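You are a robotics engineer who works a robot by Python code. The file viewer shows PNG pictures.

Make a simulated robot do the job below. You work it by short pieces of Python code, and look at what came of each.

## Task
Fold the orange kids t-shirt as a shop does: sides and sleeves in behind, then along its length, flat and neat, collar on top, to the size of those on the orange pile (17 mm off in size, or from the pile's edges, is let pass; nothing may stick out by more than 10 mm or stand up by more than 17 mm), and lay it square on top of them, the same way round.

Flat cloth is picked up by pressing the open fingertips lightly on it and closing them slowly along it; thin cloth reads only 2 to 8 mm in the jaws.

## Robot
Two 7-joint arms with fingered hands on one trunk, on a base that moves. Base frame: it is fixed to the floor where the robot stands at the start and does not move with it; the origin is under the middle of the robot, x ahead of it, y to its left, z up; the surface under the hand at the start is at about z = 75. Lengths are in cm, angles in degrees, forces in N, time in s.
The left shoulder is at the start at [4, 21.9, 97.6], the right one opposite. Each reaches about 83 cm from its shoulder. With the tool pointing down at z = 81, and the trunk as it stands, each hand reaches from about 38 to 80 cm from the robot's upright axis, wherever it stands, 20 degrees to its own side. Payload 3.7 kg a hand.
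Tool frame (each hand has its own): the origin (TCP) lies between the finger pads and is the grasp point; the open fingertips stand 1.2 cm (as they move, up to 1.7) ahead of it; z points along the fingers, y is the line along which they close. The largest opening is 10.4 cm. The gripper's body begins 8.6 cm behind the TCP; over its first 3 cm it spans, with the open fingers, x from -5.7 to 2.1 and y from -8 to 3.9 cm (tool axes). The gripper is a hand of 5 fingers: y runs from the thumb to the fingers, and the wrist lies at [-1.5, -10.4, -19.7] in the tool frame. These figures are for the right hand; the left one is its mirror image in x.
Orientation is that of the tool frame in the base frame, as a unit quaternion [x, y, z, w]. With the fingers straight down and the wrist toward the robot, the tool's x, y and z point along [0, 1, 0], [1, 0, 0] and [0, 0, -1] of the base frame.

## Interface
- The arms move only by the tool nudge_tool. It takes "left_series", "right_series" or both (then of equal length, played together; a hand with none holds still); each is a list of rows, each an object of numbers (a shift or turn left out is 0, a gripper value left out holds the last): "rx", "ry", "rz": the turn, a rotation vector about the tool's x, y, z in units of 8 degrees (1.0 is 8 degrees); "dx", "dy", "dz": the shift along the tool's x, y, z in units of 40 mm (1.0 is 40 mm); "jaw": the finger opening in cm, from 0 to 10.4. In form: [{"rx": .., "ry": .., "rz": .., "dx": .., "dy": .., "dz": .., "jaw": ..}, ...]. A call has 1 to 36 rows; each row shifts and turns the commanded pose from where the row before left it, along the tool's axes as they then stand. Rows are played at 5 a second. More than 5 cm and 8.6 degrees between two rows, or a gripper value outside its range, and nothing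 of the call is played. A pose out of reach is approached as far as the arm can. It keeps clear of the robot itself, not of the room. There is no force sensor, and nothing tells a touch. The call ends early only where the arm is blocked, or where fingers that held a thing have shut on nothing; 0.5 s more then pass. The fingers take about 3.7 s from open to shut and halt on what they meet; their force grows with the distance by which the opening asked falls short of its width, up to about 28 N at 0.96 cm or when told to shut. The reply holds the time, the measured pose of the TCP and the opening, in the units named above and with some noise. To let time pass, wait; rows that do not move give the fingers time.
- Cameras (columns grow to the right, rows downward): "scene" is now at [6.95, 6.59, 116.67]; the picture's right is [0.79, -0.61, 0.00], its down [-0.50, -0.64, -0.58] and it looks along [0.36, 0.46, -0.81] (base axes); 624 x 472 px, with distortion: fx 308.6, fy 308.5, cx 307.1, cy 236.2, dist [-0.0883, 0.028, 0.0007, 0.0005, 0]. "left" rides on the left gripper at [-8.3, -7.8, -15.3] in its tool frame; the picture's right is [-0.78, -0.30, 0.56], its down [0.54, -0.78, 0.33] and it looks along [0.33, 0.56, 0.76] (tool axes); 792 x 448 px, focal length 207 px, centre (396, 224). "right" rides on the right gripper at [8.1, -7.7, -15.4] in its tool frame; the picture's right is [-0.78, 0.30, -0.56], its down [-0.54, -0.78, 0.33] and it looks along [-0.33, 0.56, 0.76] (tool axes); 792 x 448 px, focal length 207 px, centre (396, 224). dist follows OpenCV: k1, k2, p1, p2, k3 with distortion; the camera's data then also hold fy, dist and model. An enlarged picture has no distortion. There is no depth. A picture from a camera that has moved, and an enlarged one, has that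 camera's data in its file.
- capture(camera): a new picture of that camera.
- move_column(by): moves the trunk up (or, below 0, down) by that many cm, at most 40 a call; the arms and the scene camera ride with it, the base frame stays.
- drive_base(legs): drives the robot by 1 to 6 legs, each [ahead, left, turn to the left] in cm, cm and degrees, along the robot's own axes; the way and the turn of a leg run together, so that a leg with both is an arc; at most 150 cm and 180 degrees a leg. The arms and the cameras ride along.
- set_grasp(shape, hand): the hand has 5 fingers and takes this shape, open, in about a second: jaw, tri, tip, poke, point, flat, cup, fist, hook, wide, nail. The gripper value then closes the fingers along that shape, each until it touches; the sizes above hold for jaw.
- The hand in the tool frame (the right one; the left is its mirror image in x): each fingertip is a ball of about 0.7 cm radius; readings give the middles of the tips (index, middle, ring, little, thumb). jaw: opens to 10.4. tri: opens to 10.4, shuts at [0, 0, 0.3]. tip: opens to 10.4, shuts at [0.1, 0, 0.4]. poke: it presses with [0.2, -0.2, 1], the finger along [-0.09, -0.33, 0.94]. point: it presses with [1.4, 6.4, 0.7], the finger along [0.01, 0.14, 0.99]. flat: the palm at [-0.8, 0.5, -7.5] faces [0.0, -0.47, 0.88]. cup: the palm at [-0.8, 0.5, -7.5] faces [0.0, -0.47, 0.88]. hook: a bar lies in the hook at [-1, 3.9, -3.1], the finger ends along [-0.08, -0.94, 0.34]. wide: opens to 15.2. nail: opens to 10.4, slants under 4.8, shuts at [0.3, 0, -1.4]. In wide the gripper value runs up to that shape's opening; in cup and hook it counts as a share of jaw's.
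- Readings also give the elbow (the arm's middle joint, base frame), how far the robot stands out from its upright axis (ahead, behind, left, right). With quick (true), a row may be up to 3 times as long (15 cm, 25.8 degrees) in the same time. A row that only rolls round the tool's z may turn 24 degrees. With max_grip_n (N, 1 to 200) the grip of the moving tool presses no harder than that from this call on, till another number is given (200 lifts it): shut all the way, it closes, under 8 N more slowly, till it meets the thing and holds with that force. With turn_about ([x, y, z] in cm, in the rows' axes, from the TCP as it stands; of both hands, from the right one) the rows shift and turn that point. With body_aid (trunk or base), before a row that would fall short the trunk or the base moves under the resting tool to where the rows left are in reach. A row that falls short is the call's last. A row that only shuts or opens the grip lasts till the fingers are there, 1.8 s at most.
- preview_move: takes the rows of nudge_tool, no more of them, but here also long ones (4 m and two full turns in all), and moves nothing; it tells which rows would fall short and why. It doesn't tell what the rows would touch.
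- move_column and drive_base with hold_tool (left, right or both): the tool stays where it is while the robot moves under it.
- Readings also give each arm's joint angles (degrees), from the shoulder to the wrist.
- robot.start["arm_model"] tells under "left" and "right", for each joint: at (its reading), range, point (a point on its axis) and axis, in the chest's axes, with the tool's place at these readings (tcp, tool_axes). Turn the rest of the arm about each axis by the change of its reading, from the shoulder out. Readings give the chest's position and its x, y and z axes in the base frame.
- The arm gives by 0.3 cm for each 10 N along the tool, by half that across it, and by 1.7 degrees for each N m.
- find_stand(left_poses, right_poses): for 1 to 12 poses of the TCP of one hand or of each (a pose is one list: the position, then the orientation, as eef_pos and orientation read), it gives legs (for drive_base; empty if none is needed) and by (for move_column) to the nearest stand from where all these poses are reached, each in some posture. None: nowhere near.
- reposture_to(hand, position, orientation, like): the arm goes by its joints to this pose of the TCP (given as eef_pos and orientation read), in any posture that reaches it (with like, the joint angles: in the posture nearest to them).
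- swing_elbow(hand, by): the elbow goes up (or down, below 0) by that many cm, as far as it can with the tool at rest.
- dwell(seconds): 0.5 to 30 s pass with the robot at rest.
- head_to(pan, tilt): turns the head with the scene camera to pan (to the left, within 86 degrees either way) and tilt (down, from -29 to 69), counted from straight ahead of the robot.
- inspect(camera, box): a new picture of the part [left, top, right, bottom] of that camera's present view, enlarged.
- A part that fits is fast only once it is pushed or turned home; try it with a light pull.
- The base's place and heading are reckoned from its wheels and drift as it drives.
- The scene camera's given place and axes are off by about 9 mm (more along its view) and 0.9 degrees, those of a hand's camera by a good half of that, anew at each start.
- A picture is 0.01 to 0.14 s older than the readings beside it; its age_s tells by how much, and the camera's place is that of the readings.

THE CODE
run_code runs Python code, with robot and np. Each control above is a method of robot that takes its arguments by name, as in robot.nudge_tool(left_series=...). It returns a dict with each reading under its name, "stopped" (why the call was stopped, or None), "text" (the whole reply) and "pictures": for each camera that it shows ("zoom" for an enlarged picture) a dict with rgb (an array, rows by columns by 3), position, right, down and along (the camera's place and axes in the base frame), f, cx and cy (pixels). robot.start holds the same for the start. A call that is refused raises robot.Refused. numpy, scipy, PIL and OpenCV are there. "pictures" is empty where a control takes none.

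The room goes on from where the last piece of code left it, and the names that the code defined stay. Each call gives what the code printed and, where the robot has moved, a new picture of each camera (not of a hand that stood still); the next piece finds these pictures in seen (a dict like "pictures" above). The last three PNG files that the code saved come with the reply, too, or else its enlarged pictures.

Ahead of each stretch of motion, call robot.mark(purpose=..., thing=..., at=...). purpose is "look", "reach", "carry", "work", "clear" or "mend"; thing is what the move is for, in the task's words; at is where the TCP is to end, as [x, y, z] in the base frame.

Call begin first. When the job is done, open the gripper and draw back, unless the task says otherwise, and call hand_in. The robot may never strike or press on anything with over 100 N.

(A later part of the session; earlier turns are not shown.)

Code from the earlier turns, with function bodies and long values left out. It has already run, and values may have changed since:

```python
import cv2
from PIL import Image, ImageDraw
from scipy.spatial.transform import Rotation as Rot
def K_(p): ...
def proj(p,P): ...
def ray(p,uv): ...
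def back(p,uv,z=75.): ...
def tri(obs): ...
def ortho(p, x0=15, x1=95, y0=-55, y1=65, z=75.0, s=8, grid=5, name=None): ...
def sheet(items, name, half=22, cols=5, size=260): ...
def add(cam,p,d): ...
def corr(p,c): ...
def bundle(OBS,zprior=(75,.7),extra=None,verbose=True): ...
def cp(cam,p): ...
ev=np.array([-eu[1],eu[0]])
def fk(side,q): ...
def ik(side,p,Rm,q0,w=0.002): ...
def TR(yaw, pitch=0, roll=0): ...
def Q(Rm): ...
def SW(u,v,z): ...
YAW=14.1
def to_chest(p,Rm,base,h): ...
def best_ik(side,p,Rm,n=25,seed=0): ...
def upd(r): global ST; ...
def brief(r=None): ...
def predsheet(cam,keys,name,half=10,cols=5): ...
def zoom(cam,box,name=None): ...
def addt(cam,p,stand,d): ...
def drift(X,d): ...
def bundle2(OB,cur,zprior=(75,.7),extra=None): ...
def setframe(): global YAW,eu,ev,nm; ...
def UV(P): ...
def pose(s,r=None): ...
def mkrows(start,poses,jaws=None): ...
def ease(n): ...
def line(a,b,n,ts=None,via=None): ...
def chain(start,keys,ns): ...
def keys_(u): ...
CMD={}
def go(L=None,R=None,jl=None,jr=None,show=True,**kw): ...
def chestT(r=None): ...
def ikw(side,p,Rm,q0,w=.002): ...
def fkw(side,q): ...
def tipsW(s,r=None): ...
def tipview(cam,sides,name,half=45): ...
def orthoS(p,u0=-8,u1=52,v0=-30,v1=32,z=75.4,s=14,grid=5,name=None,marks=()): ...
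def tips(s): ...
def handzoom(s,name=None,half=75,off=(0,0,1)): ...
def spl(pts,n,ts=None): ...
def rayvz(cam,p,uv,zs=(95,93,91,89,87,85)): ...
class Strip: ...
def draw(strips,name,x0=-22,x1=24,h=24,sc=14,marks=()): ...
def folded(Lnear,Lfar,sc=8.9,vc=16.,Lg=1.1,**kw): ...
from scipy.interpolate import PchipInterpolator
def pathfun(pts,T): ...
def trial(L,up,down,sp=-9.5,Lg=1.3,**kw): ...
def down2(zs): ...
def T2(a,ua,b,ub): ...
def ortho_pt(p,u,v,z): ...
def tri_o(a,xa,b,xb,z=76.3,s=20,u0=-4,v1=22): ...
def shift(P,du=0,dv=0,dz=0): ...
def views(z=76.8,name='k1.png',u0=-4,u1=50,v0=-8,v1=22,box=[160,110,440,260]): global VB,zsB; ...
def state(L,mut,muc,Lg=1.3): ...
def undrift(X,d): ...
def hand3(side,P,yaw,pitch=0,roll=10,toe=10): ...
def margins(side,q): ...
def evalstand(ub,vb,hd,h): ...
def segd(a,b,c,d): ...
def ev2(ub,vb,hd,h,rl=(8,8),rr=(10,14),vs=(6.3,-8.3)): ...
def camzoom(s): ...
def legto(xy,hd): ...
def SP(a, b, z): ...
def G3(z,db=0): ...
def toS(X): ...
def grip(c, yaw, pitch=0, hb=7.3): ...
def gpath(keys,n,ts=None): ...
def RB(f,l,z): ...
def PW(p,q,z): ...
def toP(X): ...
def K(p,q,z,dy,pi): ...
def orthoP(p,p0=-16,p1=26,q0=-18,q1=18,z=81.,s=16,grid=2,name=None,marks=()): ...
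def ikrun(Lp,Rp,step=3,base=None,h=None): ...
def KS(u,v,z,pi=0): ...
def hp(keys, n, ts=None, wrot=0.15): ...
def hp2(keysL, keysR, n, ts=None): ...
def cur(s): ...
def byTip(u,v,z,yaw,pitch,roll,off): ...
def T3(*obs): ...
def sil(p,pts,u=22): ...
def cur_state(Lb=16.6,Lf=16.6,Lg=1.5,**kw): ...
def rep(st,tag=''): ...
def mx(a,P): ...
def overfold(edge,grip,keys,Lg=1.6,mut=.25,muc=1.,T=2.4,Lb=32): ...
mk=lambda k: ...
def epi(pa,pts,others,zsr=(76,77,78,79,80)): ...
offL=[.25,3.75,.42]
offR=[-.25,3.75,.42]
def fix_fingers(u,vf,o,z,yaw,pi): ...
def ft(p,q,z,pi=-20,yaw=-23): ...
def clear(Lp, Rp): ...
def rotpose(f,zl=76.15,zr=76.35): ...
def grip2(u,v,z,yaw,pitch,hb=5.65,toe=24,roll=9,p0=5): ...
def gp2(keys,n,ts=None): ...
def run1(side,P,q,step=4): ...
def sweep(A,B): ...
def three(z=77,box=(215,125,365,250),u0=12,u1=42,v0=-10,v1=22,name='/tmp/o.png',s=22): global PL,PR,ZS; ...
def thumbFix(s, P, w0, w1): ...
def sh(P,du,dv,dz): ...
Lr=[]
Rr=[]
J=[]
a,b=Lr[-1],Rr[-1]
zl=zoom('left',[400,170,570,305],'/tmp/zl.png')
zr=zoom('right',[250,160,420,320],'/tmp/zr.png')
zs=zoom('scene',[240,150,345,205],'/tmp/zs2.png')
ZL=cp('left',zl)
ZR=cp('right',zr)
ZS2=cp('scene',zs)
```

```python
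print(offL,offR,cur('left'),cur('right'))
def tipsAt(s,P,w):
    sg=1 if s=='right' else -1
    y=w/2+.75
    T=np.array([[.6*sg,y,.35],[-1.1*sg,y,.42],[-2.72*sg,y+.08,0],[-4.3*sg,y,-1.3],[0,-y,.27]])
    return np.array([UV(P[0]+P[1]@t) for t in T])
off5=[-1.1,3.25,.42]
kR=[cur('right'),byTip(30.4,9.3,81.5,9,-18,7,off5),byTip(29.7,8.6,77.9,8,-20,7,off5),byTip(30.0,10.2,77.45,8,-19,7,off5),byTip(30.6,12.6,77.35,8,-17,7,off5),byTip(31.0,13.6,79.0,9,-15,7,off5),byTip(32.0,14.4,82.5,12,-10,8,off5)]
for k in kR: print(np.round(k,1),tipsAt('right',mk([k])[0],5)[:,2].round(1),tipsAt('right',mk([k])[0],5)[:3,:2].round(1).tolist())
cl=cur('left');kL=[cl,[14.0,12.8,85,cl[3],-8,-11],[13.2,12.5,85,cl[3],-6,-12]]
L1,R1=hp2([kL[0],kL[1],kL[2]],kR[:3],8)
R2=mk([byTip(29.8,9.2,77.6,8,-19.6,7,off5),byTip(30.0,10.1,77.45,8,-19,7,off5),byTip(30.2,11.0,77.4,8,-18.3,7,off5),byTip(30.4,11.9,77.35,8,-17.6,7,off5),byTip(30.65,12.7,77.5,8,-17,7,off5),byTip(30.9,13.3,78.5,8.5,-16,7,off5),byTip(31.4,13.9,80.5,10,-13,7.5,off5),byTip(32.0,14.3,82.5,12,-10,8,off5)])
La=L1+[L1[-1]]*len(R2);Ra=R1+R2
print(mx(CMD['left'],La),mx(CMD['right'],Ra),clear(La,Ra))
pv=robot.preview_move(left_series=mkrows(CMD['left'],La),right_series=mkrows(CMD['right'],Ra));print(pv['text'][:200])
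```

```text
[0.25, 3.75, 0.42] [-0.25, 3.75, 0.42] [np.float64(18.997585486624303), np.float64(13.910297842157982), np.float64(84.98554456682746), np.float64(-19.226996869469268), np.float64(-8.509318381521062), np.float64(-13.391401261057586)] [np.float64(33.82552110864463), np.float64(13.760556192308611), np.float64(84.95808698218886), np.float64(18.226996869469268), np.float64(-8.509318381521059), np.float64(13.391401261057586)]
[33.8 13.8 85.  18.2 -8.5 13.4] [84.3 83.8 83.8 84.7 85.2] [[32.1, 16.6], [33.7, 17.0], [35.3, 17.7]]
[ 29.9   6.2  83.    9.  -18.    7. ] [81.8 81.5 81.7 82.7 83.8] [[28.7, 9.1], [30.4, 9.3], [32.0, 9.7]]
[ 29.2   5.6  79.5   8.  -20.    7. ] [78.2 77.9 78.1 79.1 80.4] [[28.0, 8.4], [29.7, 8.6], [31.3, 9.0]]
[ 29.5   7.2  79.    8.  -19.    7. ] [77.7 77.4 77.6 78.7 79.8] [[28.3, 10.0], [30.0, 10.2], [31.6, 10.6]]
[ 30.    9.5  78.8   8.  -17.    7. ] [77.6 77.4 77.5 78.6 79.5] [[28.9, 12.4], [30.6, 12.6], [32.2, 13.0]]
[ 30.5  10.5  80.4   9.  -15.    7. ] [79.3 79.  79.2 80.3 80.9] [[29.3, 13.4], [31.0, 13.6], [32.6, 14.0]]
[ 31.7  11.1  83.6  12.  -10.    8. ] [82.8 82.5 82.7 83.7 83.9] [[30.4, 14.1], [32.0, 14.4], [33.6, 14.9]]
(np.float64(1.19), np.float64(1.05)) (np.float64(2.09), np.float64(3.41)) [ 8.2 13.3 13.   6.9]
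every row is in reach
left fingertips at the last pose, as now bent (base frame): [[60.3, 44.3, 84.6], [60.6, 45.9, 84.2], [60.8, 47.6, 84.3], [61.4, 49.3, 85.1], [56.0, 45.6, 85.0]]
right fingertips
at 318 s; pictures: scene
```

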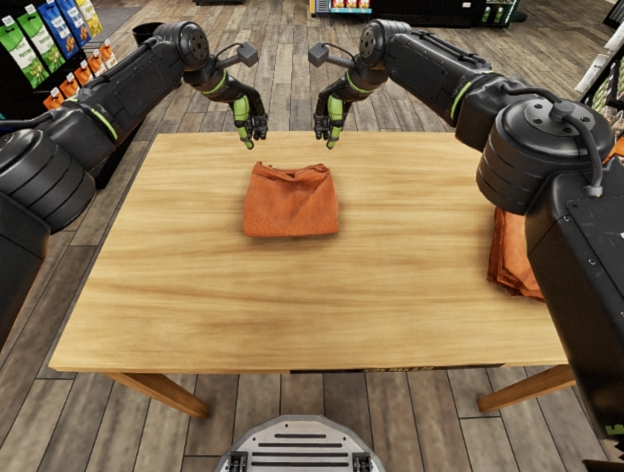

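```python
kR=[cur('right'),byTip(30.6,8.5,82.5,10,-17,7,off5),byTip(29.6,6.0,80.0,8,-20,6.5,off5),byTip(29.5,6.3,78.0,8,-20,6,off5)]
L1,R1=hp2([kL[0],[15,13.0,85,cl[3],-8,-12],[13.8,12.7,85,cl[3],-7,-12],kL[2]],kR,8,ts=np.array([.06,.2,.38,.56,.72,.85,.94,1]))
R2=mk([byTip(29.6,7.2,77.7,8,-20,6,off5),byTip(29.75,8.3,77.6,8,-19.6,6,off5),byTip(29.95,9.5,77.55,8,-19,6,off5),byTip(30.2,10.7,77.5,8,-18.3,6,off5),byTip(30.45,11.9,77.45,8,-17.6,6,off5),byTip(30.7,12.9,77.6,8,-17,6.3,off5),byTip(31.0,13.6,78.6,8.5,-16,7,off5),byTip(31.5,14.1,80.6,10,-13,7.5,off5),byTip(32.2,14.4,82.6,12,-10,8,off5)])
La=L1+[L1[-1]]*len(R2);Ra=R1+R2
print(mx(CMD['left'],La),mx(CMD['right'],Ra),clear(La,Ra))
J=[3.5,4,4.5]+[5]*(len(Ra)-3)
robot.mark(purpose='work',thing='orange kids t-shirt (smooth the hem)',at=[float(x) for x in R2[5][0]])
r=go(La,Ra,J,J)
three()
```

```text
(np.float64(1.19), np.float64(0.65)) (np.float64(2.66), np.float64(3.7)) [ 8.4 12.6 12.8  6.7]
t 321.9 stopped None base [-4.21, 17.24, 11.2] chest [-3.93, 17.36, 104.52]
left [58.29, 45.3, 85.01] y [ 0.98 -0.15 -0.1 ] z [-0.13 -0.19 -0.97] open 4.91 q [83.9, 26.0, -73.9, 52.9, 84.5, -64.9, 9.1] elbow [21.69, 57.1, 101.99]
   tips [[-0.56, 3.07, 0.42], [1.13, 3.22, 0.37], [2.8, 3.31, 0.06], [4.33, 3.45, -1.13], [-0.08, -3.3, 0.35]]
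right [61.0, 27.03, 83.71] y [ 0.89  0.42 -0.17] z [-0.21  0.05 -0.98] open 4.91 q [98.6, 8.6, -111.1, 48.4, 104.4, -53.3, 27.7] elbow [35.31, -0.3, 108.59]
   tips [[0.61, 3.13, 0.39], [-1.05, 3.22, 0.35], [-2.75, 3.26, 0.08], [-4.14, 3.38, -1.22], [-0.08, -3.26, 0.31]]
left uvz [13.26 12.55 85.01] err [ 0.06 -0.04  0.01] [-0.02  0.03  0.12] open 4.91
right uvz [31.67 11.09 83.71] err [-0.1   0.18 -0.01] [-0.08 -0.16  0.15] open 4.91
at 322 s; pictures: scene, right, left, zs.png, o.png
```

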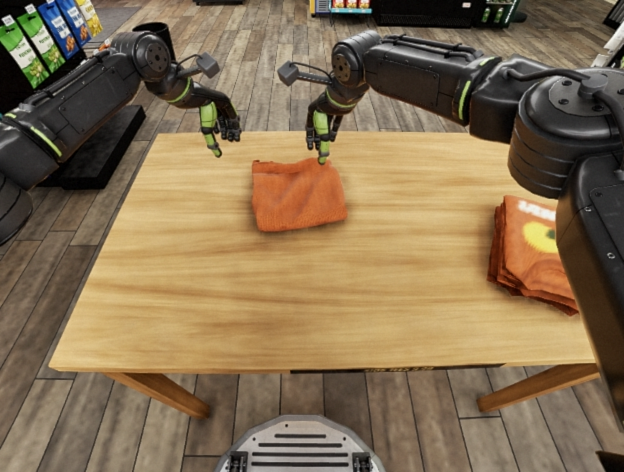

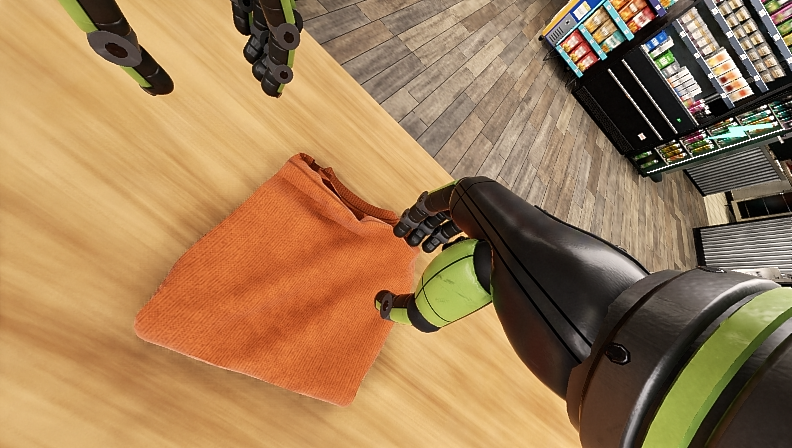

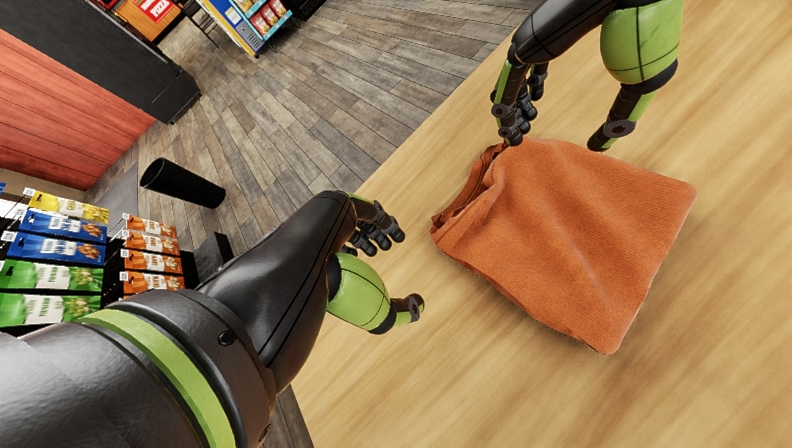

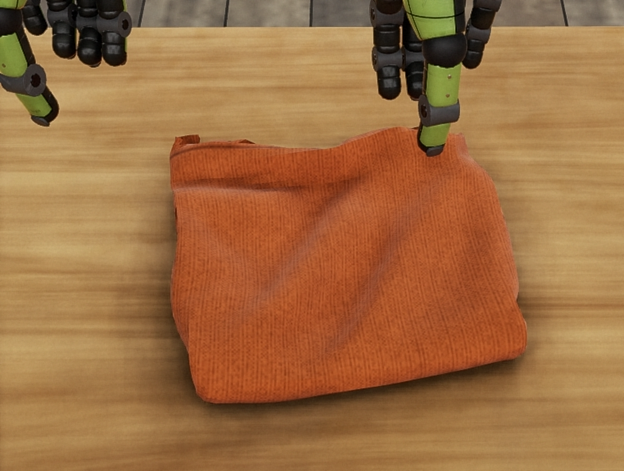

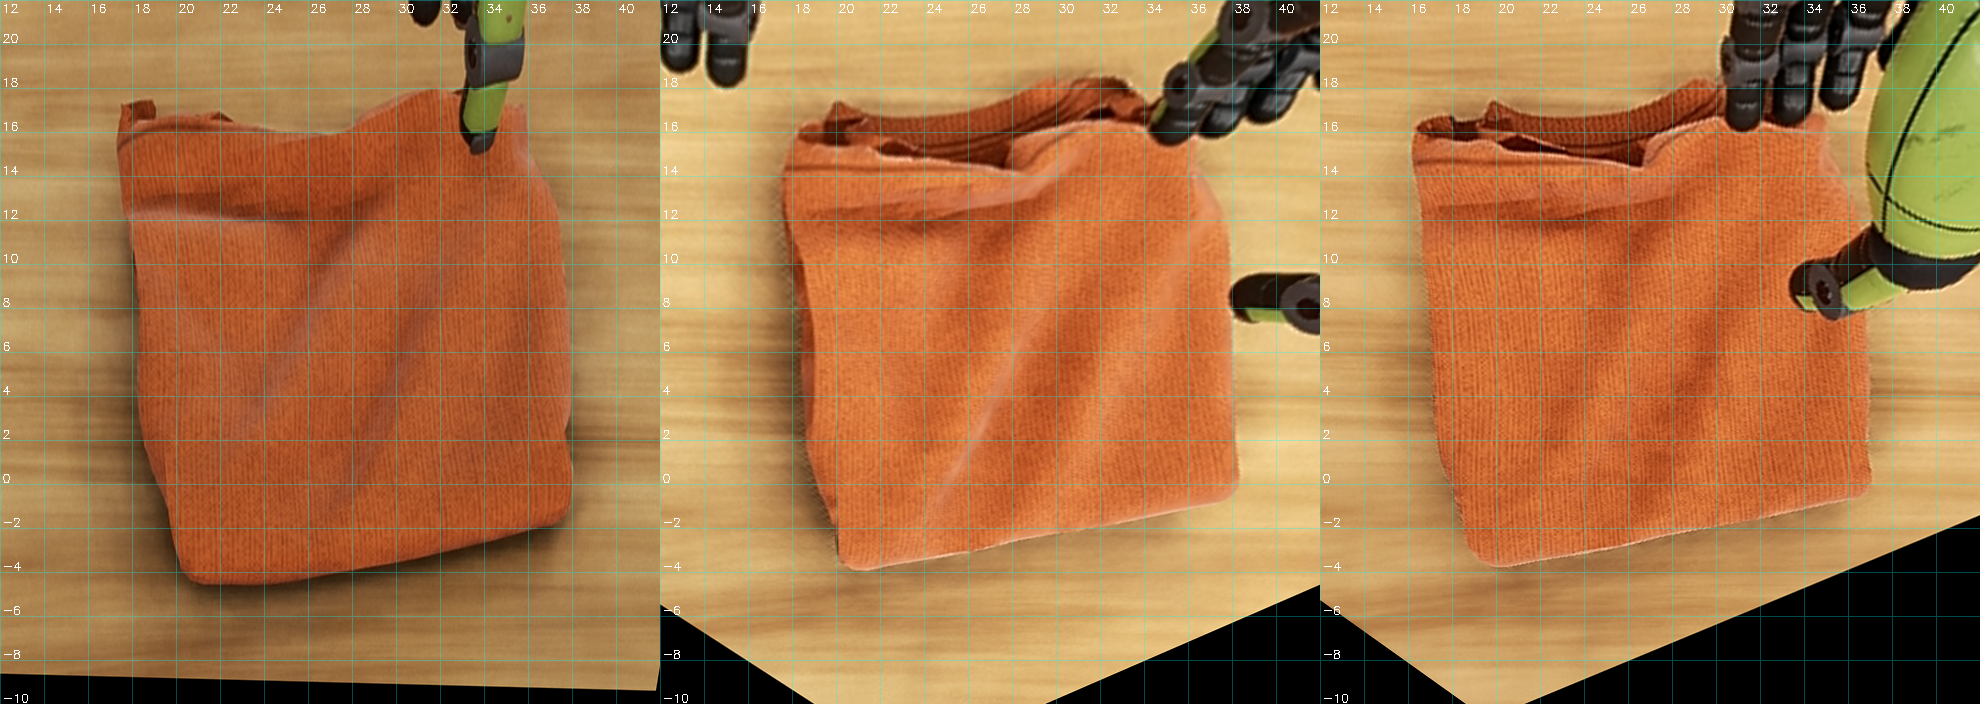

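```python
zl=zoom('left',[410,125,720,365],'/tmp/zl.png');zr=zoom('right',[120,135,450,415],'/tmp/zr.png')
ZL=cp('left',zl);ZR=cp('right',zr)
for p in (ZL,ZR): print(UV(np.array(p['position'])).round(1))
zl2=zoom('left',[420,200,630,365],'/tmp/zl2.png')
```

```text
[ 15.9   5.9 103.1]
[ 26.9   5.1 100.1]
at 322 s; pictures: zl.png, zr.png, zl2.png
```

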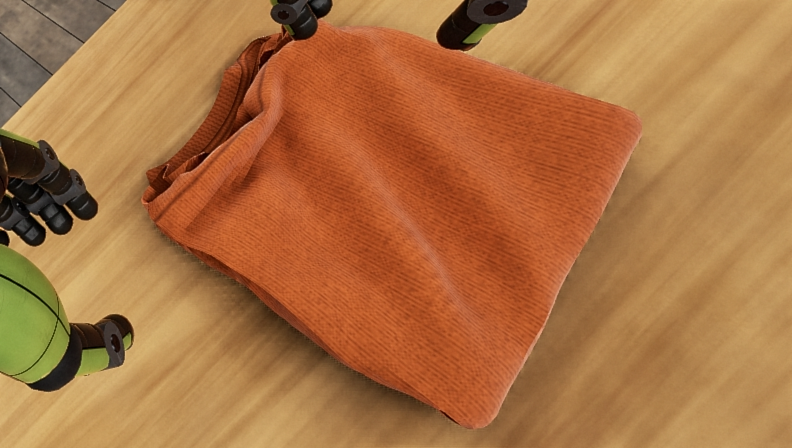

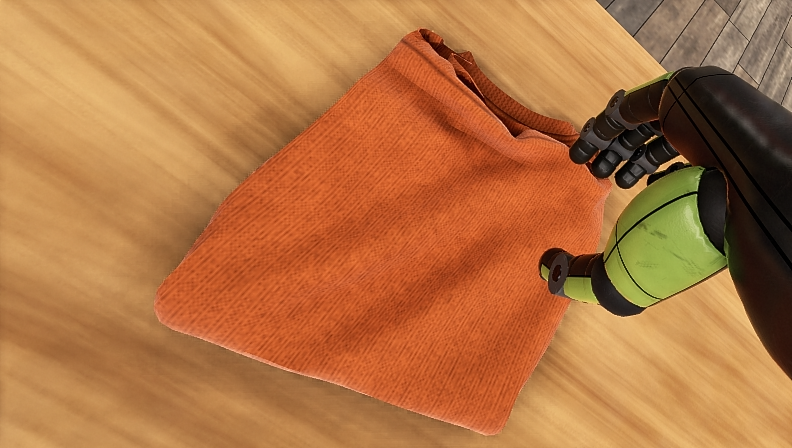

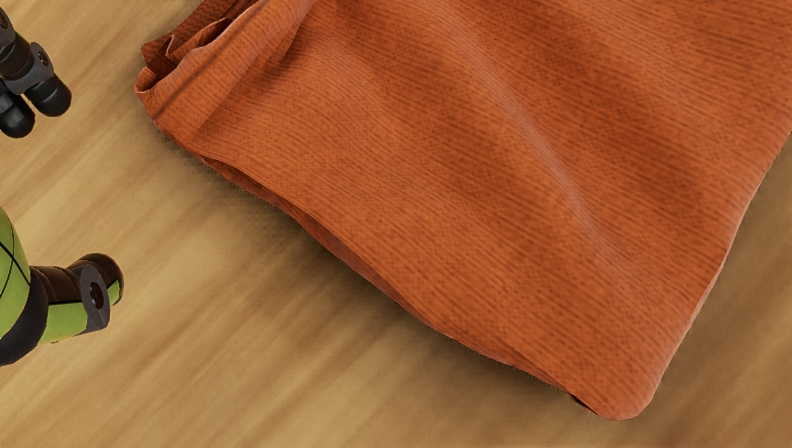

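```python
zl3=zoom('left',[455,125,590,250],'/tmp/zl3.png');ZL3=cp('left',zl3)
a=orthoS(ZL,14,42,-8,22,76.,32,2);b=orthoS(ZL,14,42,-8,22,77.8,32,2)
Image.fromarray(np.hstack([a,b])).save('/tmp/o.png')
```

```text
at 322 s; pictures: zl3.png, o.png
```

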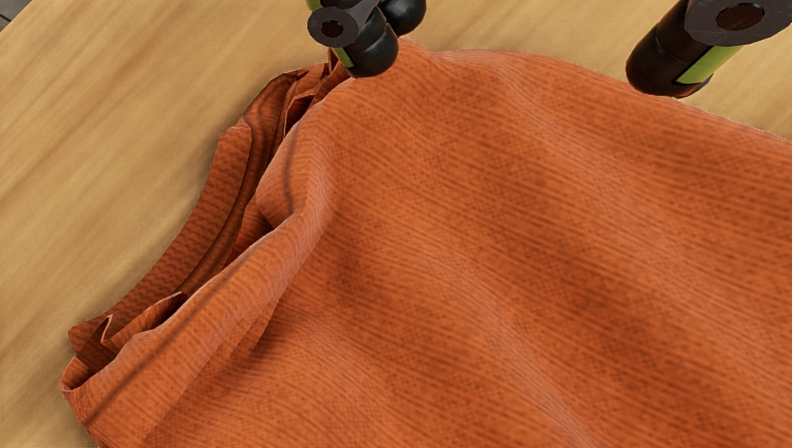

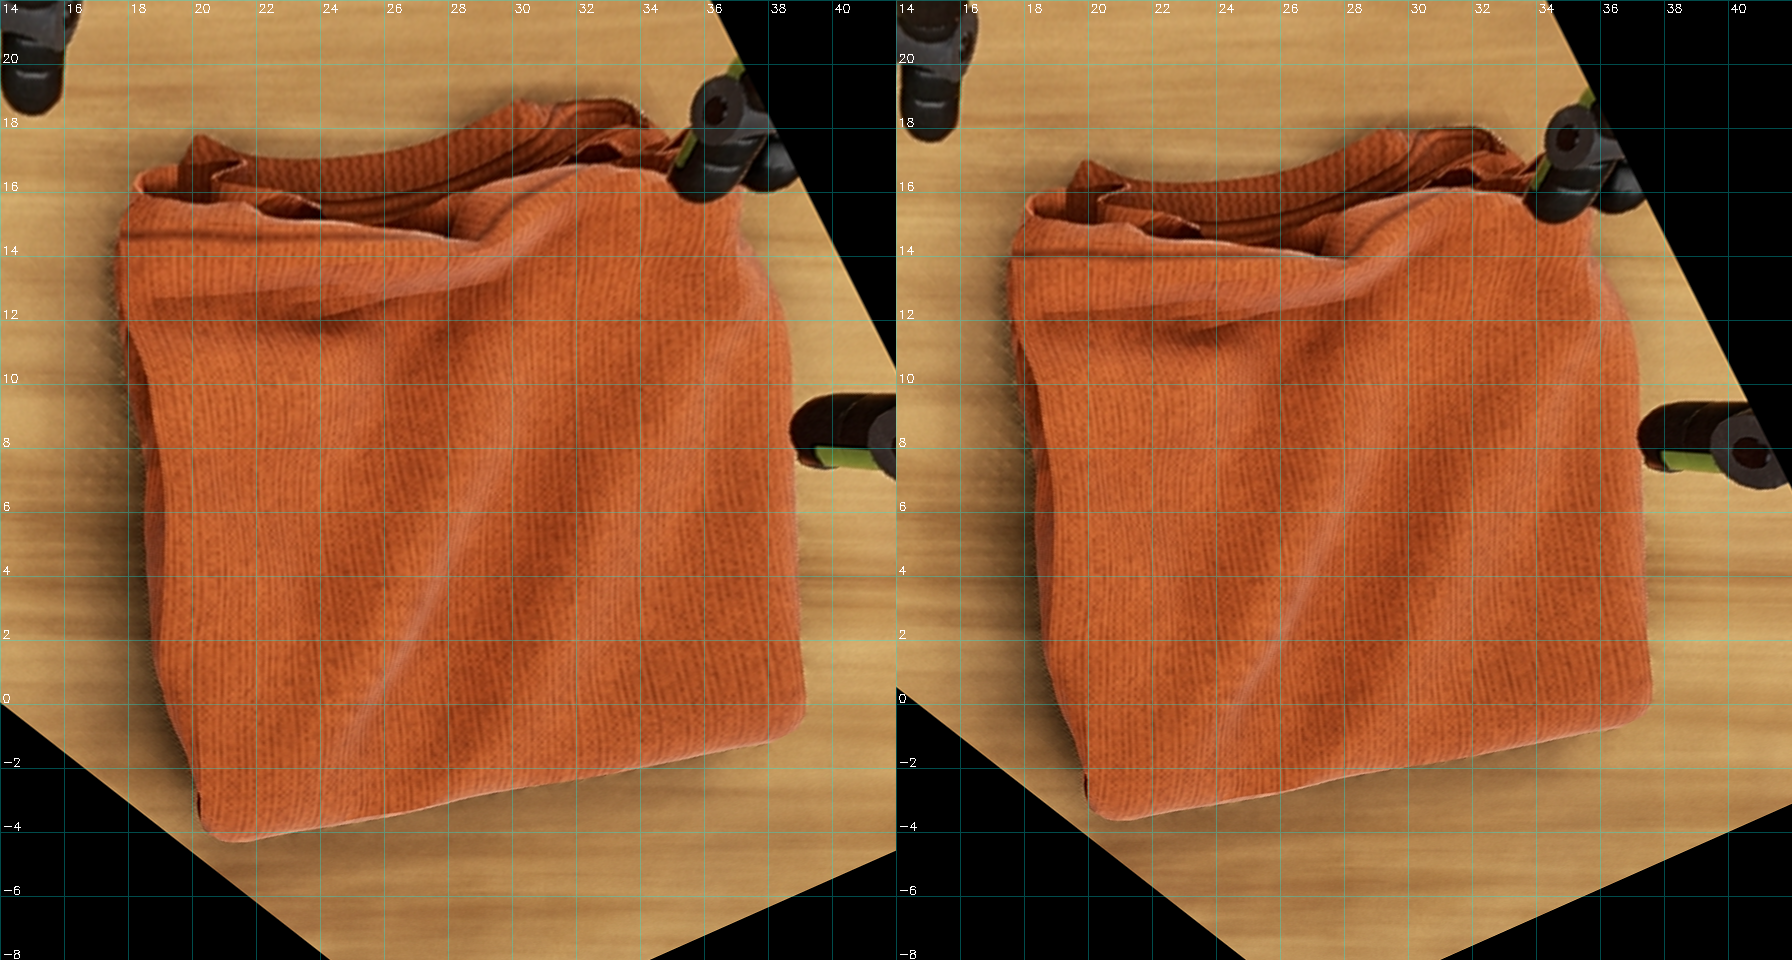

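```python
def markTips(p,z,name):
    im=np.ascontiguousarray(z['rgb']).copy()
    for s in('left','right'):
        T=tipsW(s);uv=proj(p,T);d=(T-np.array(p['position']))@np.array(p['along'])
        for (x,y),dd in zip(uv,d):
            if dd>1: cv2.circle(im,(int(x),int(y)),int(.7*p['f']/dd),(0,255,255),1)
    if name: Image.fromarray(im).save(name)
    return im
zs=zoom('scene',[195,115,345,185]);a=markTips(cp('scene',zs),zs,'/tmp/a.png')
zl=zoom('left',[340,100,640,310]);b=markTips(cp('left',zl),zl,'/tmp/b.png')
zr=zoom('right',[120,20,460,330]);c=markTips(cp('right',zr),zr,'/tmp/c.png')
```

```text
at 322 s; pictures: a.png, b.png, c.png
```

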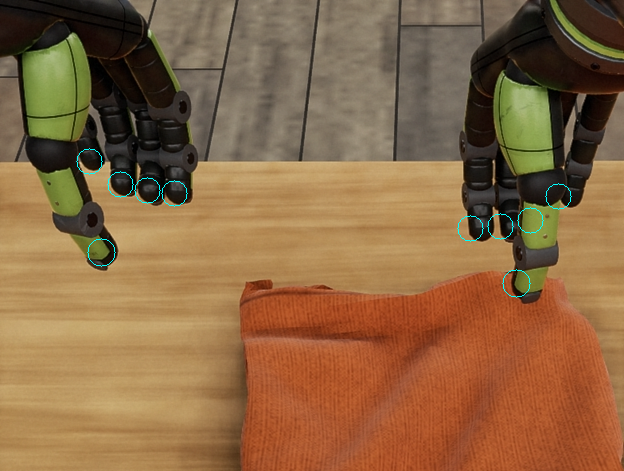

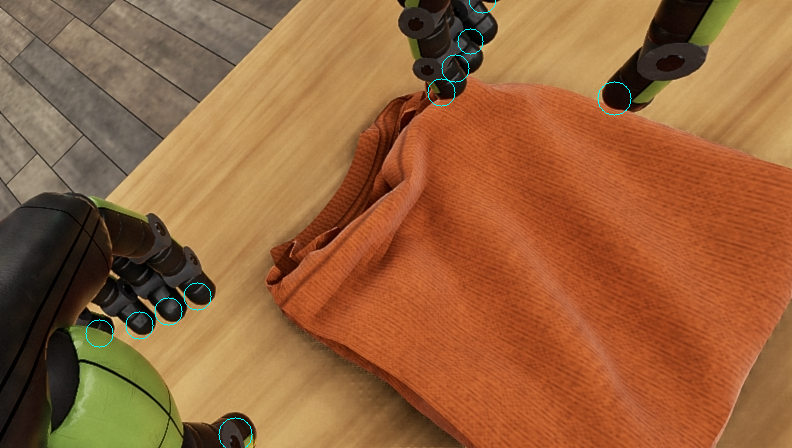

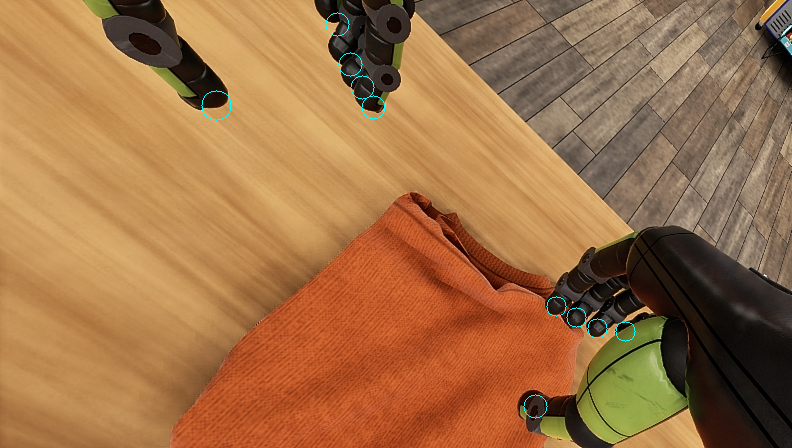

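```python
HV=np.degrees(np.arctan2(ev[1],ev[0]));print(YAW,HV)
PO=np.array([25.2,18.35]);PA=6.6
def pk(b,a,z):
    c,s_=np.cos(np.radians(PA)),np.sin(np.radians(PA));return SW(PO[0]+b*c-a*s_,PO[1]+b*s_+a*c,z)
def unpk(X):
    q=UV(X);c,s_=np.cos(np.radians(PA)),np.sin(np.radians(PA));d=q[:2]-PO;return np.array([d[0]*c+d[1]*s_,-d[0]*s_+d[1]*c,q[2]])
BIAS={'left':SW(0,0,0)-SW(0,0,0),'right':SW(-.45,0,.15)-SW(0,0,0)}
def tipT(s,w):
    sg=1 if s=='right' else -1;y=max(w,0)/2+.75
    return np.array([[.6*sg,y-.07,.39],[-1.1*sg,y,.39],[-2.74*sg,y+.06,.05],[-4.25*sg,y+.15,-1.2],[0,-y,.31]])
def byThumb(s,b,a,z,w,pitch,toe=6,roll=14):
    sg=1 if s=='right' else -1
    Rm=TR(HV+PA+sg*toe,pitch,sg*roll);return (pk(b,a,z)+BIAS[s]-Rm@tipT(s,w)[4],Rm)
def tipsPk(s,P,w): return np.array([unpk(P[0]-BIAS[s]+P[1]@t) for t in tipT(s,w)])
for s,b,a,w in(('left',-5.8,-7.0,6.5),('right',6.6,-6.8,6.5)):
    for ww,pt,z in((w,-1.5,76.3),(4.5,-2,76.3),(2.5,-3,76.25),(1.3,-4,76.2)):
        print(s,ww,pt,tipsPk(s,byThumb(s,b,a,z,ww,pt),ww).round(2).tolist())
Lp=byThumb('left',-5.8,-7,76.3,6.5,-1.5);Rp=byThumb('right',6.6,-6.8,76.3,6.5,-1.5)
print(clear([Lp],[Rp]));ikrun([Lp],[Rp])
```

```text
12.981296632331034 12.981296632331034
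left 6.5 -1.5 [[-4.32, 0.81, 76.17], [-5.96, 1.06, 75.75], [-7.61, 1.3, 75.68], [-9.36, 1.61, 76.53], [-5.8, -7.0, 76.3]]
left 4.5 -2 [[-4.53, -1.18, 76.17], [-6.17, -0.94, 75.75], [-7.82, -0.69, 75.68], [-9.56, -0.37, 76.53], [-5.8, -7.0, 76.3]]
left 2.5 -3 [[-4.74, -3.17, 76.12], [-6.37, -2.93, 75.7], [-8.03, -2.68, 75.63], [-9.77, -2.34, 76.47], [-5.8, -7.0, 76.25]]
left 1.3 -4 [[-4.87, -4.36, 76.08], [-6.5, -4.12, 75.67], [-8.16, -3.87, 75.6], [-9.9, -3.5, 76.43], [-5.8, -7.0, 76.2]]
right 6.5 -1.5 [[5.12, 1.01, 76.17], [6.76, 1.26, 75.75], [8.41, 1.5, 75.68], [10.16, 1.81, 76.53], [6.6, -6.8, 76.3]]
right 4.5 -2 [[5.33, -0.98, 76.17], [6.97, -0.74, 75.75], [8.62, -0.49, 75.68], [10.36, -0.17, 76.53], [6.6, -6.8, 76.3]]
right 2.5 -3 [[5.54, -2.97, 76.12], [7.17, -2.73, 75.7], [8.83, -2.48, 75.63], [10.57, -2.14, 76.47], [6.6, -6.8, 76.25]]
right 1.3 -4 [[5.67, -4.16, 76.08], [7.3, -3.92, 75.67], [8.96, -3.67, 75.6], [10.7, -3.3, 76.43], [6.6, -6.8, 76.2]]
[ 4.4 10.4 10.8  5.4]
[ 76.  18. -78.  55.  60. -52.  48.] [  85.    2. -104.   26.  109.  -41.   10.] 0.08 arms 11.2 cams 4.4
at 322 s; pictures: none, as the robot has not moved
```

```python
def slerpP(keys,ts):
    # keys: list of poses; smooth path through them
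    P=np.array([k[0] for k in keys]);Rr=Rot.from_matrix([k[1] for k in keys]);w=(Rr[0].inv()*Rr).as_rotvec()
    X=np.hstack([P,w]);d=np.r_[0,np.cumsum(np.linalg.norm(np.diff(X*[1,1,1,9,9,9],axis=0),axis=1)+1e-4)];d/=d[-1]
    Y=PchipInterpolator(d,X)(np.clip(ts,0,1));return [(y[:3],(Rr[0]*Rot.from_rotvec(y[3:])).as_matrix()) for y in Y]
W0=6.5;RO=15
bL,aL,bR,aR=-6.3,-7.1,7.0,-6.9
TL=lambda z,w=W0,pt=-1.5:byThumb('left',bL,aL,z,w,pt,6,RO)
TRr=lambda b,z,w=W0,pt=-1.5,a=aR:byThumb('right',b,a,z,w,pt,6,RO)
La=slerpP([CMD['left'],byThumb('left',bL-1.5,aL,82.5,W0,-2,9,14.5),TL(79.5),TL(76.9)],ease(8))+[TL(76.55),TL(76.4)]
Ra=slerpP([CMD['right'],TRr(11.0,82,a=-7.6),TRr(12.4,79.5,a=-7.4),TRr(12.4,77.7,a=-7.4)],ease(8))+[TRr(12.2,77.45,a=-7.4),TRr(11.9,77.4,a=-7.4)]
Rb=[TRr(11.3,77.4,a=-7.4),TRr(10.6,77.45,a=-7.4),TRr(10.0,77.55,a=-7.35),TRr(9.6,77.9,a=-7.3),TRr(9.3,78.9,a=-7.2),TRr(8.3,79.6,a=-7.1),TRr(7.4,79.1,a=-7),TRr(bR,78.0),TRr(bR,77.1),TRr(bR,76.6),TRr(bR,76.4)]
La+= [La[-1]]*len(Rb);Ra+=Rb
print(mx(CMD['left'],La),mx(CMD['right'],Ra),clear(La,Ra))
for s,P in(('left',La[-1]),('right',Ra[-1])): print(s,tipsPk(s,P,W0).round(2).tolist())
pv=robot.preview_move(left_series=mkrows(CMD['left'],La),right_series=mkrows(CMD['right'],Ra));print(pv['text'][:600])
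ikrun(La,Ra,3)
```

```text
(np.float64(1.93), np.float64(5.48)) (np.float64(1.84), np.float64(3.22)) [ 5.9 11.  12.   6.3]
left [[-4.82, 0.71, 76.28], [-6.45, 0.95, 75.84], [-8.1, 1.2, 75.74], [-9.86, 1.51, 76.55], [-6.3, -7.1, 76.4]]
right [[5.52, 0.91, 76.28], [7.15, 1.15, 75.84], [8.8, 1.4, 75.74], [10.56, 1.71, 76.55], [7.0, -6.9, 76.4]]
every row is in reach
left fingertips at the last pose, as now bent (base frame): [[65.0, 39.5, 76.4], [64.7, 41.1, 75.9], [64.4, 42.8, 75.9], [64.1, 44.6, 76.6], [58.6, 38.6, 76.4]]
right fingertips at the last pose, as now bent (base frame): [[68.5, 30.3, 76.5], [69.2, 28.8, 76.1], [70.1, 27.4, 76.0], [70.9, 25.9, 76.8], [63.0, 26.8, 76.6]]
[ 83.  24. -77.  58.  74. -59.  33.] [  94.   11. -106.   42.  107.  -46.   18.] 0.01 arms 17.4 cams 11.3
[ 79.  21. -80.  58.  64. -54.  49.] [  88.   11. -103.   34.  110.  -44.    8.] 0.01 arms 17.5 cams 11.3
[ 77.  20. -81.  57.  63. -51.  49.] [  86.   10. -102.   32.  110.  -43.    6.] 0.0 arms 17.4 cams 11.2
[ 77.  20. -81.  56.  63. -51.  49.] [  86.    9. -103.   33.  109.  -42.    9.] 0.0 arms 15.8 cams 9.6
[ 77.  20. -81.  56.  63. -51.  49.] [  88.    8. -104.   33.  109.  -43.   11.] 0.0 arms 14.7 cams 8.6
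[ 77.  20. -81.  56.  63. -51.  49.] [  86.    4. -104.   29.  109.  -43.   11.] 0.0 arms 12.2 cams 6.2
[ 77.  20. -81.  56.  63. -51.  49.] [  85.    3. -103.   27.  109.  -42.    9.] 0.0 arms 12.1 cams 5.9
at 322 s; pictures: scene
```

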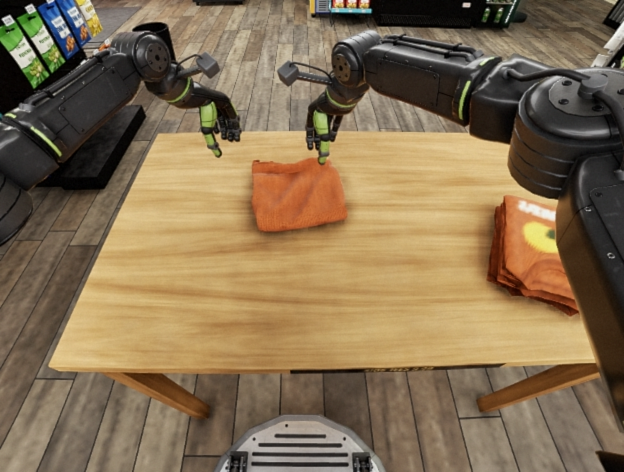

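```python
W0=6.8;bL=-5.9
TL=lambda z,w=W0,pt=-1.5:byThumb('left',bL,aL,z,w,pt,6,RO)
TRr=lambda b,z,w=W0,pt=-1.5,a=aR:byThumb('right',b,a,z,w,pt,6,RO)
La=slerpP([CMD['left'],byThumb('left',bL-1.7,aL,82.5,W0,-2,9,14.5),TL(79.5),TL(76.9)],ease(8))+[TL(76.55),TL(76.4)]
Ra=slerpP([CMD['right'],TRr(11.0,82,a=-7.6),TRr(12.4,79.5,a=-7.4),TRr(12.4,77.7,a=-7.4)],ease(8))+[TRr(12.2,77.45,a=-7.4),TRr(11.9,77.4,a=-7.4)]
Rb=[TRr(11.3,77.4,a=-7.4),TRr(10.6,77.45,a=-7.4),TRr(10.0,77.55,a=-7.35),TRr(9.6,77.9,a=-7.3),TRr(9.4,78.9,a=-7.2),TRr(8.7,79.8,a=-7.1),TRr(7.7,79.9,a=-7),TRr(7.3,79.6,a=-7)]
La+= [La[-1]]*len(Rb);Ra+=Rb
print(mx(CMD['left'],La),mx(CMD['right'],Ra),clear(La,Ra))
J=[5.5,6,6.5]+[W0]*(len(Ra)-3)
robot.mark(purpose='reach',thing='orange kids t-shirt (collar-end corners, all layers)',at=[float(x) for x in TRr(bR,76.4)[0]])
r=go(La,Ra,J,J)
for s in('left','right'): print(s,np.array([unpk(t-BIAS[s]) for t in tipsW(s)]).round(2).tolist())
three(77.3,u0=13,u1=43,v0=-8,v1=24)
```

```text
(np.float64(1.96), np.float64(5.45)) (np.float64(1.86), np.float64(3.2)) [ 6.7 10.4 12.5  7. ]
t 326.0 stopped None base [-4.21, 17.24, 11.2] chest [-3.95, 17.3, 104.73]
left [62.04, 39.09, 76.75] y [ 0.97  0.23 -0.03] z [ 0.03 -0.26 -0.97] open 7.1 q [77.7, 18.7, -82.8, 54.7, 64.1, -49.9, 48.5] elbow [23.3, 53.39, 98.5]
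   tips [[-0.59, 4.15, 0.47], [1.11, 4.13, 0.34], [2.81, 4.06, -0.03], [4.21, 4.31, -1.35], [0.04, -4.25, 0.33]]
right [66.03, 27.98, 80.02] y [ 0.9   0.44 -0.03] z [-0.14  0.22 -0.97] open 6.62 q [88.1, 4.6, -104.0, 30.4, 109.5, -43.7, 11.3] elbow [35.21, 2.02, 103.31]
   tips [[0.61, 4.13, 0.35], [-1.05, 4.14, 0.43], [-2.73, 4.22, 0.01], [-4.19, 4.33, -1.29], [-0.05, -4.21, 0.3]]
left uvz [20.15 14.81 76.75] err [ 0.06 -0.08  0.16] [-0.05  0.12 -0.05] open 7.1
right uvz [31.87 16.2  80.02] err [-0.11  0.05  0.08] [-0.22 -0.06  0.28] open 6.62
left [[-4.27, 1.1, 76.34], [-5.94, 1.26, 76.02], [-7.67, 1.39, 75.94], [-9.33, 1.85, 76.84], [-5.85, -7.17, 76.54]]
right [[5.68, 1.07, 79.58], [7.25, 1.25, 79.08], [8.96, 1.53, 79.05], [10.68, 1.86, 79.94], [7.29, -7.14, 79.68]]
at 326 s; pictures: scene, right, left, zs.png, o.png
```

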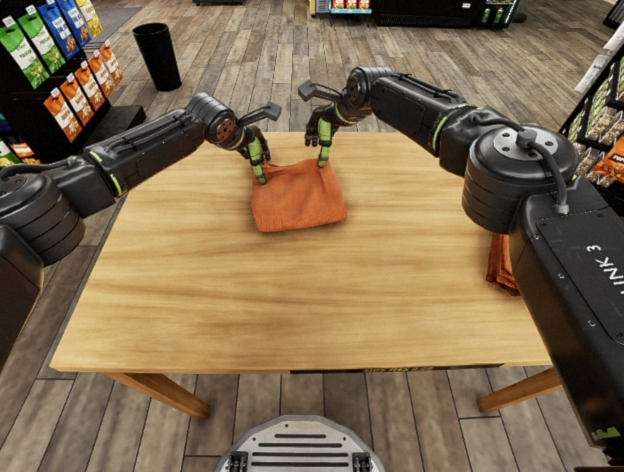

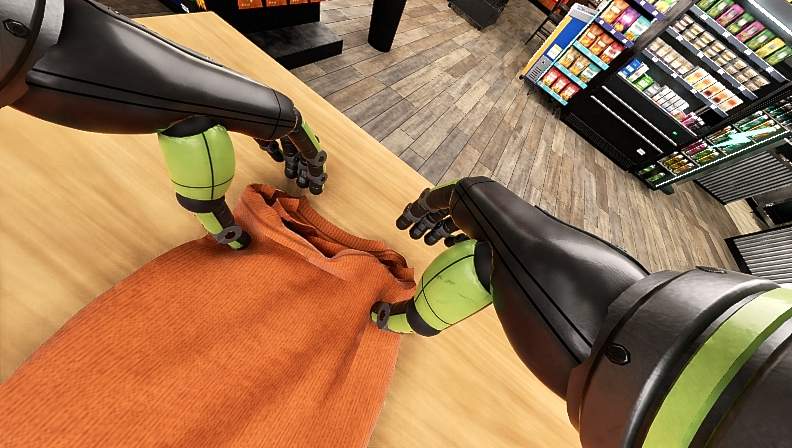

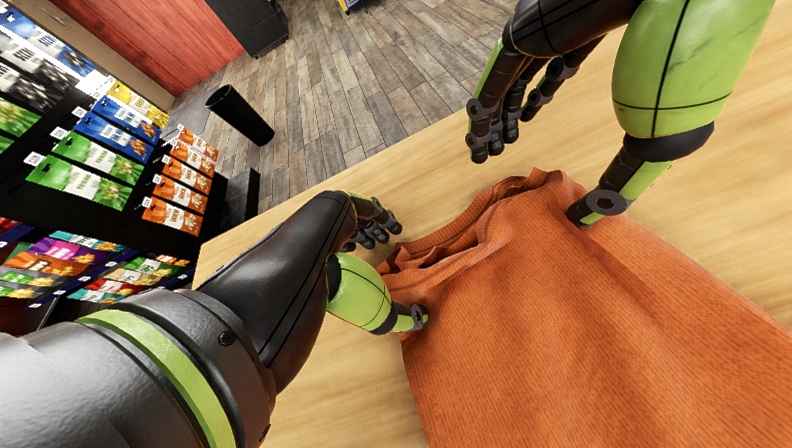

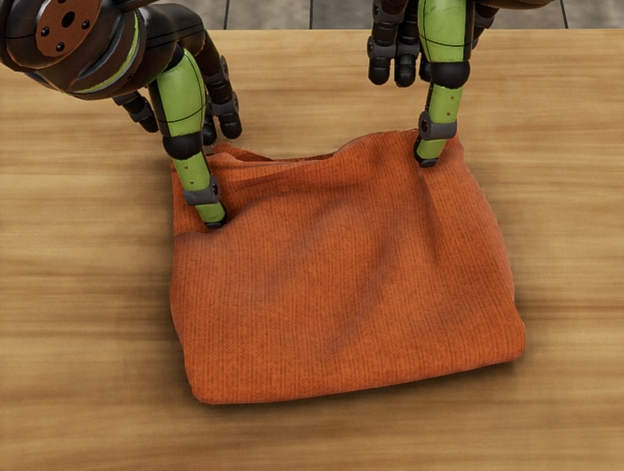

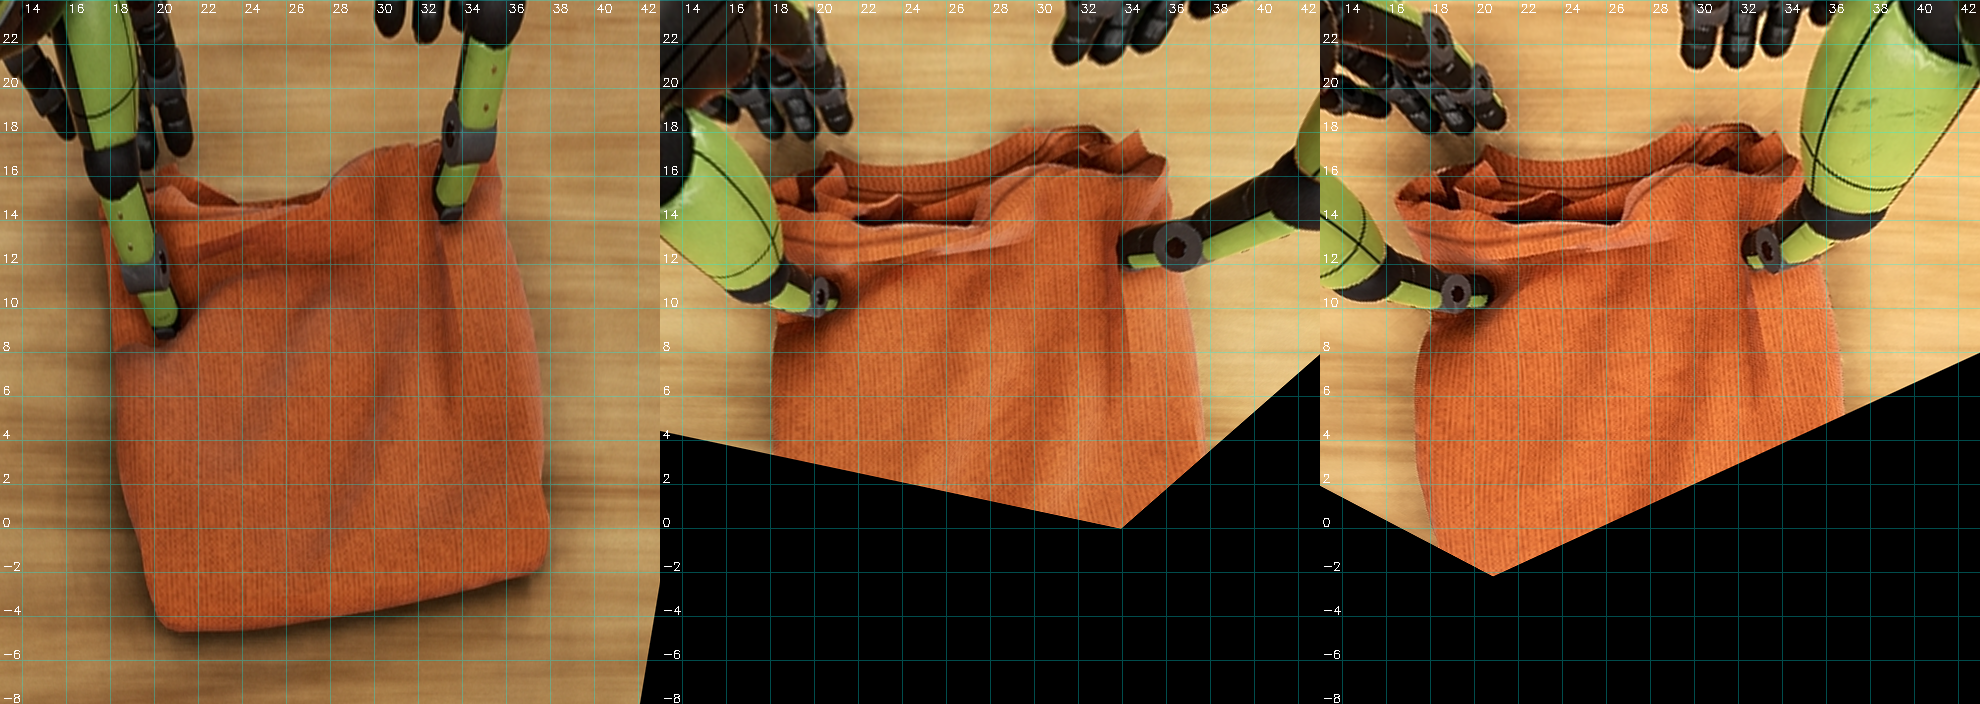

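```python
bR=6.8
Ra=[TRr(7.25,79.0,pt=-1.8),TRr(7.1,78.1,pt=-2),TRr(6.9,77.2,pt=-2.2),TRr(bR,76.65,pt=-2.2),TRr(bR,76.4,pt=-2.2),TRr(bR,76.32,pt=-2.2)]
La=[TL(76.4+.01*i,pt=-1.5-.28*(i+1)) for i in range(6)]
print(clear(La,Ra))
r=go(La,Ra)
for s in('left','right'): print(s,np.array([unpk(t-BIAS[s]) for t in tipsW(s)]).round(2).tolist())
zl=zoom('left',[320,120,640,350],'/tmp/zl.png');zr=zoom('right',[160,110,480,350],'/tmp/zr.png');zs=zoom('scene',[230,125,365,240],'/tmp/zs.png')
```

```text
[ 5.2 10.5 11.4  5.6]
t 327.5 stopped None base [-4.21, 17.24, 11.2] chest [-3.98, 17.3, 104.73]
left [62.02, 39.09, 76.71] y [ 0.97  0.22 -0.05] z [ 0.01 -0.26 -0.96] open 6.99 q [77.8, 17.7, -82.3, 52.4, 66.3, -50.9, 45.9] elbow [23.5, 53.01, 98.51]
   tips [[-0.59, 4.15, 0.47], [1.11, 4.13, 0.34], [2.68, 4.17, -0.02], [4.21, 4.31, -1.35], [0.06, -4.04, 0.37]]
right [65.99, 28.52, 76.67] y [ 0.9   0.44 -0.04] z [-0.15  0.21 -0.97] open 6.64 q [83.5, -0.1, -101.2, 21.1, 110.0, -43.7, 5.5] elbow [34.41, 4.59, 100.8]
   tips [[0.61, 4.13, 0.35], [-1.05, 4.14, 0.43], [-2.73, 4.22, 0.01], [-4.19, 4.33, -1.29], [-0.05, -4.21, 0.3]]
left uvz [20.15 14.79 76.71] err [ 0.03 -0.05  0.18] [ 0.06  0.02 -0.05] open 6.99
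right uvz [31.34 16.29 76.67] err [-0.08  0.08  0.05] [-0.18  0.04 -0.06] open 6.64
left [[-4.25, 1.06, 76.19], [-5.92, 1.23, 75.87], [-7.51, 1.46, 75.81], [-9.3, 1.86, 76.7], [-5.88, -6.98, 76.55]]
right [[5.16, 1.21, 76.18], [6.74, 1.38, 75.67], [8.45, 1.65, 75.65], [10.17, 2.0, 76.52], [6.76, -7.0, 76.38]]
at 328 s; pictures: scene, right, zl.png, zr.png, zs.png
```

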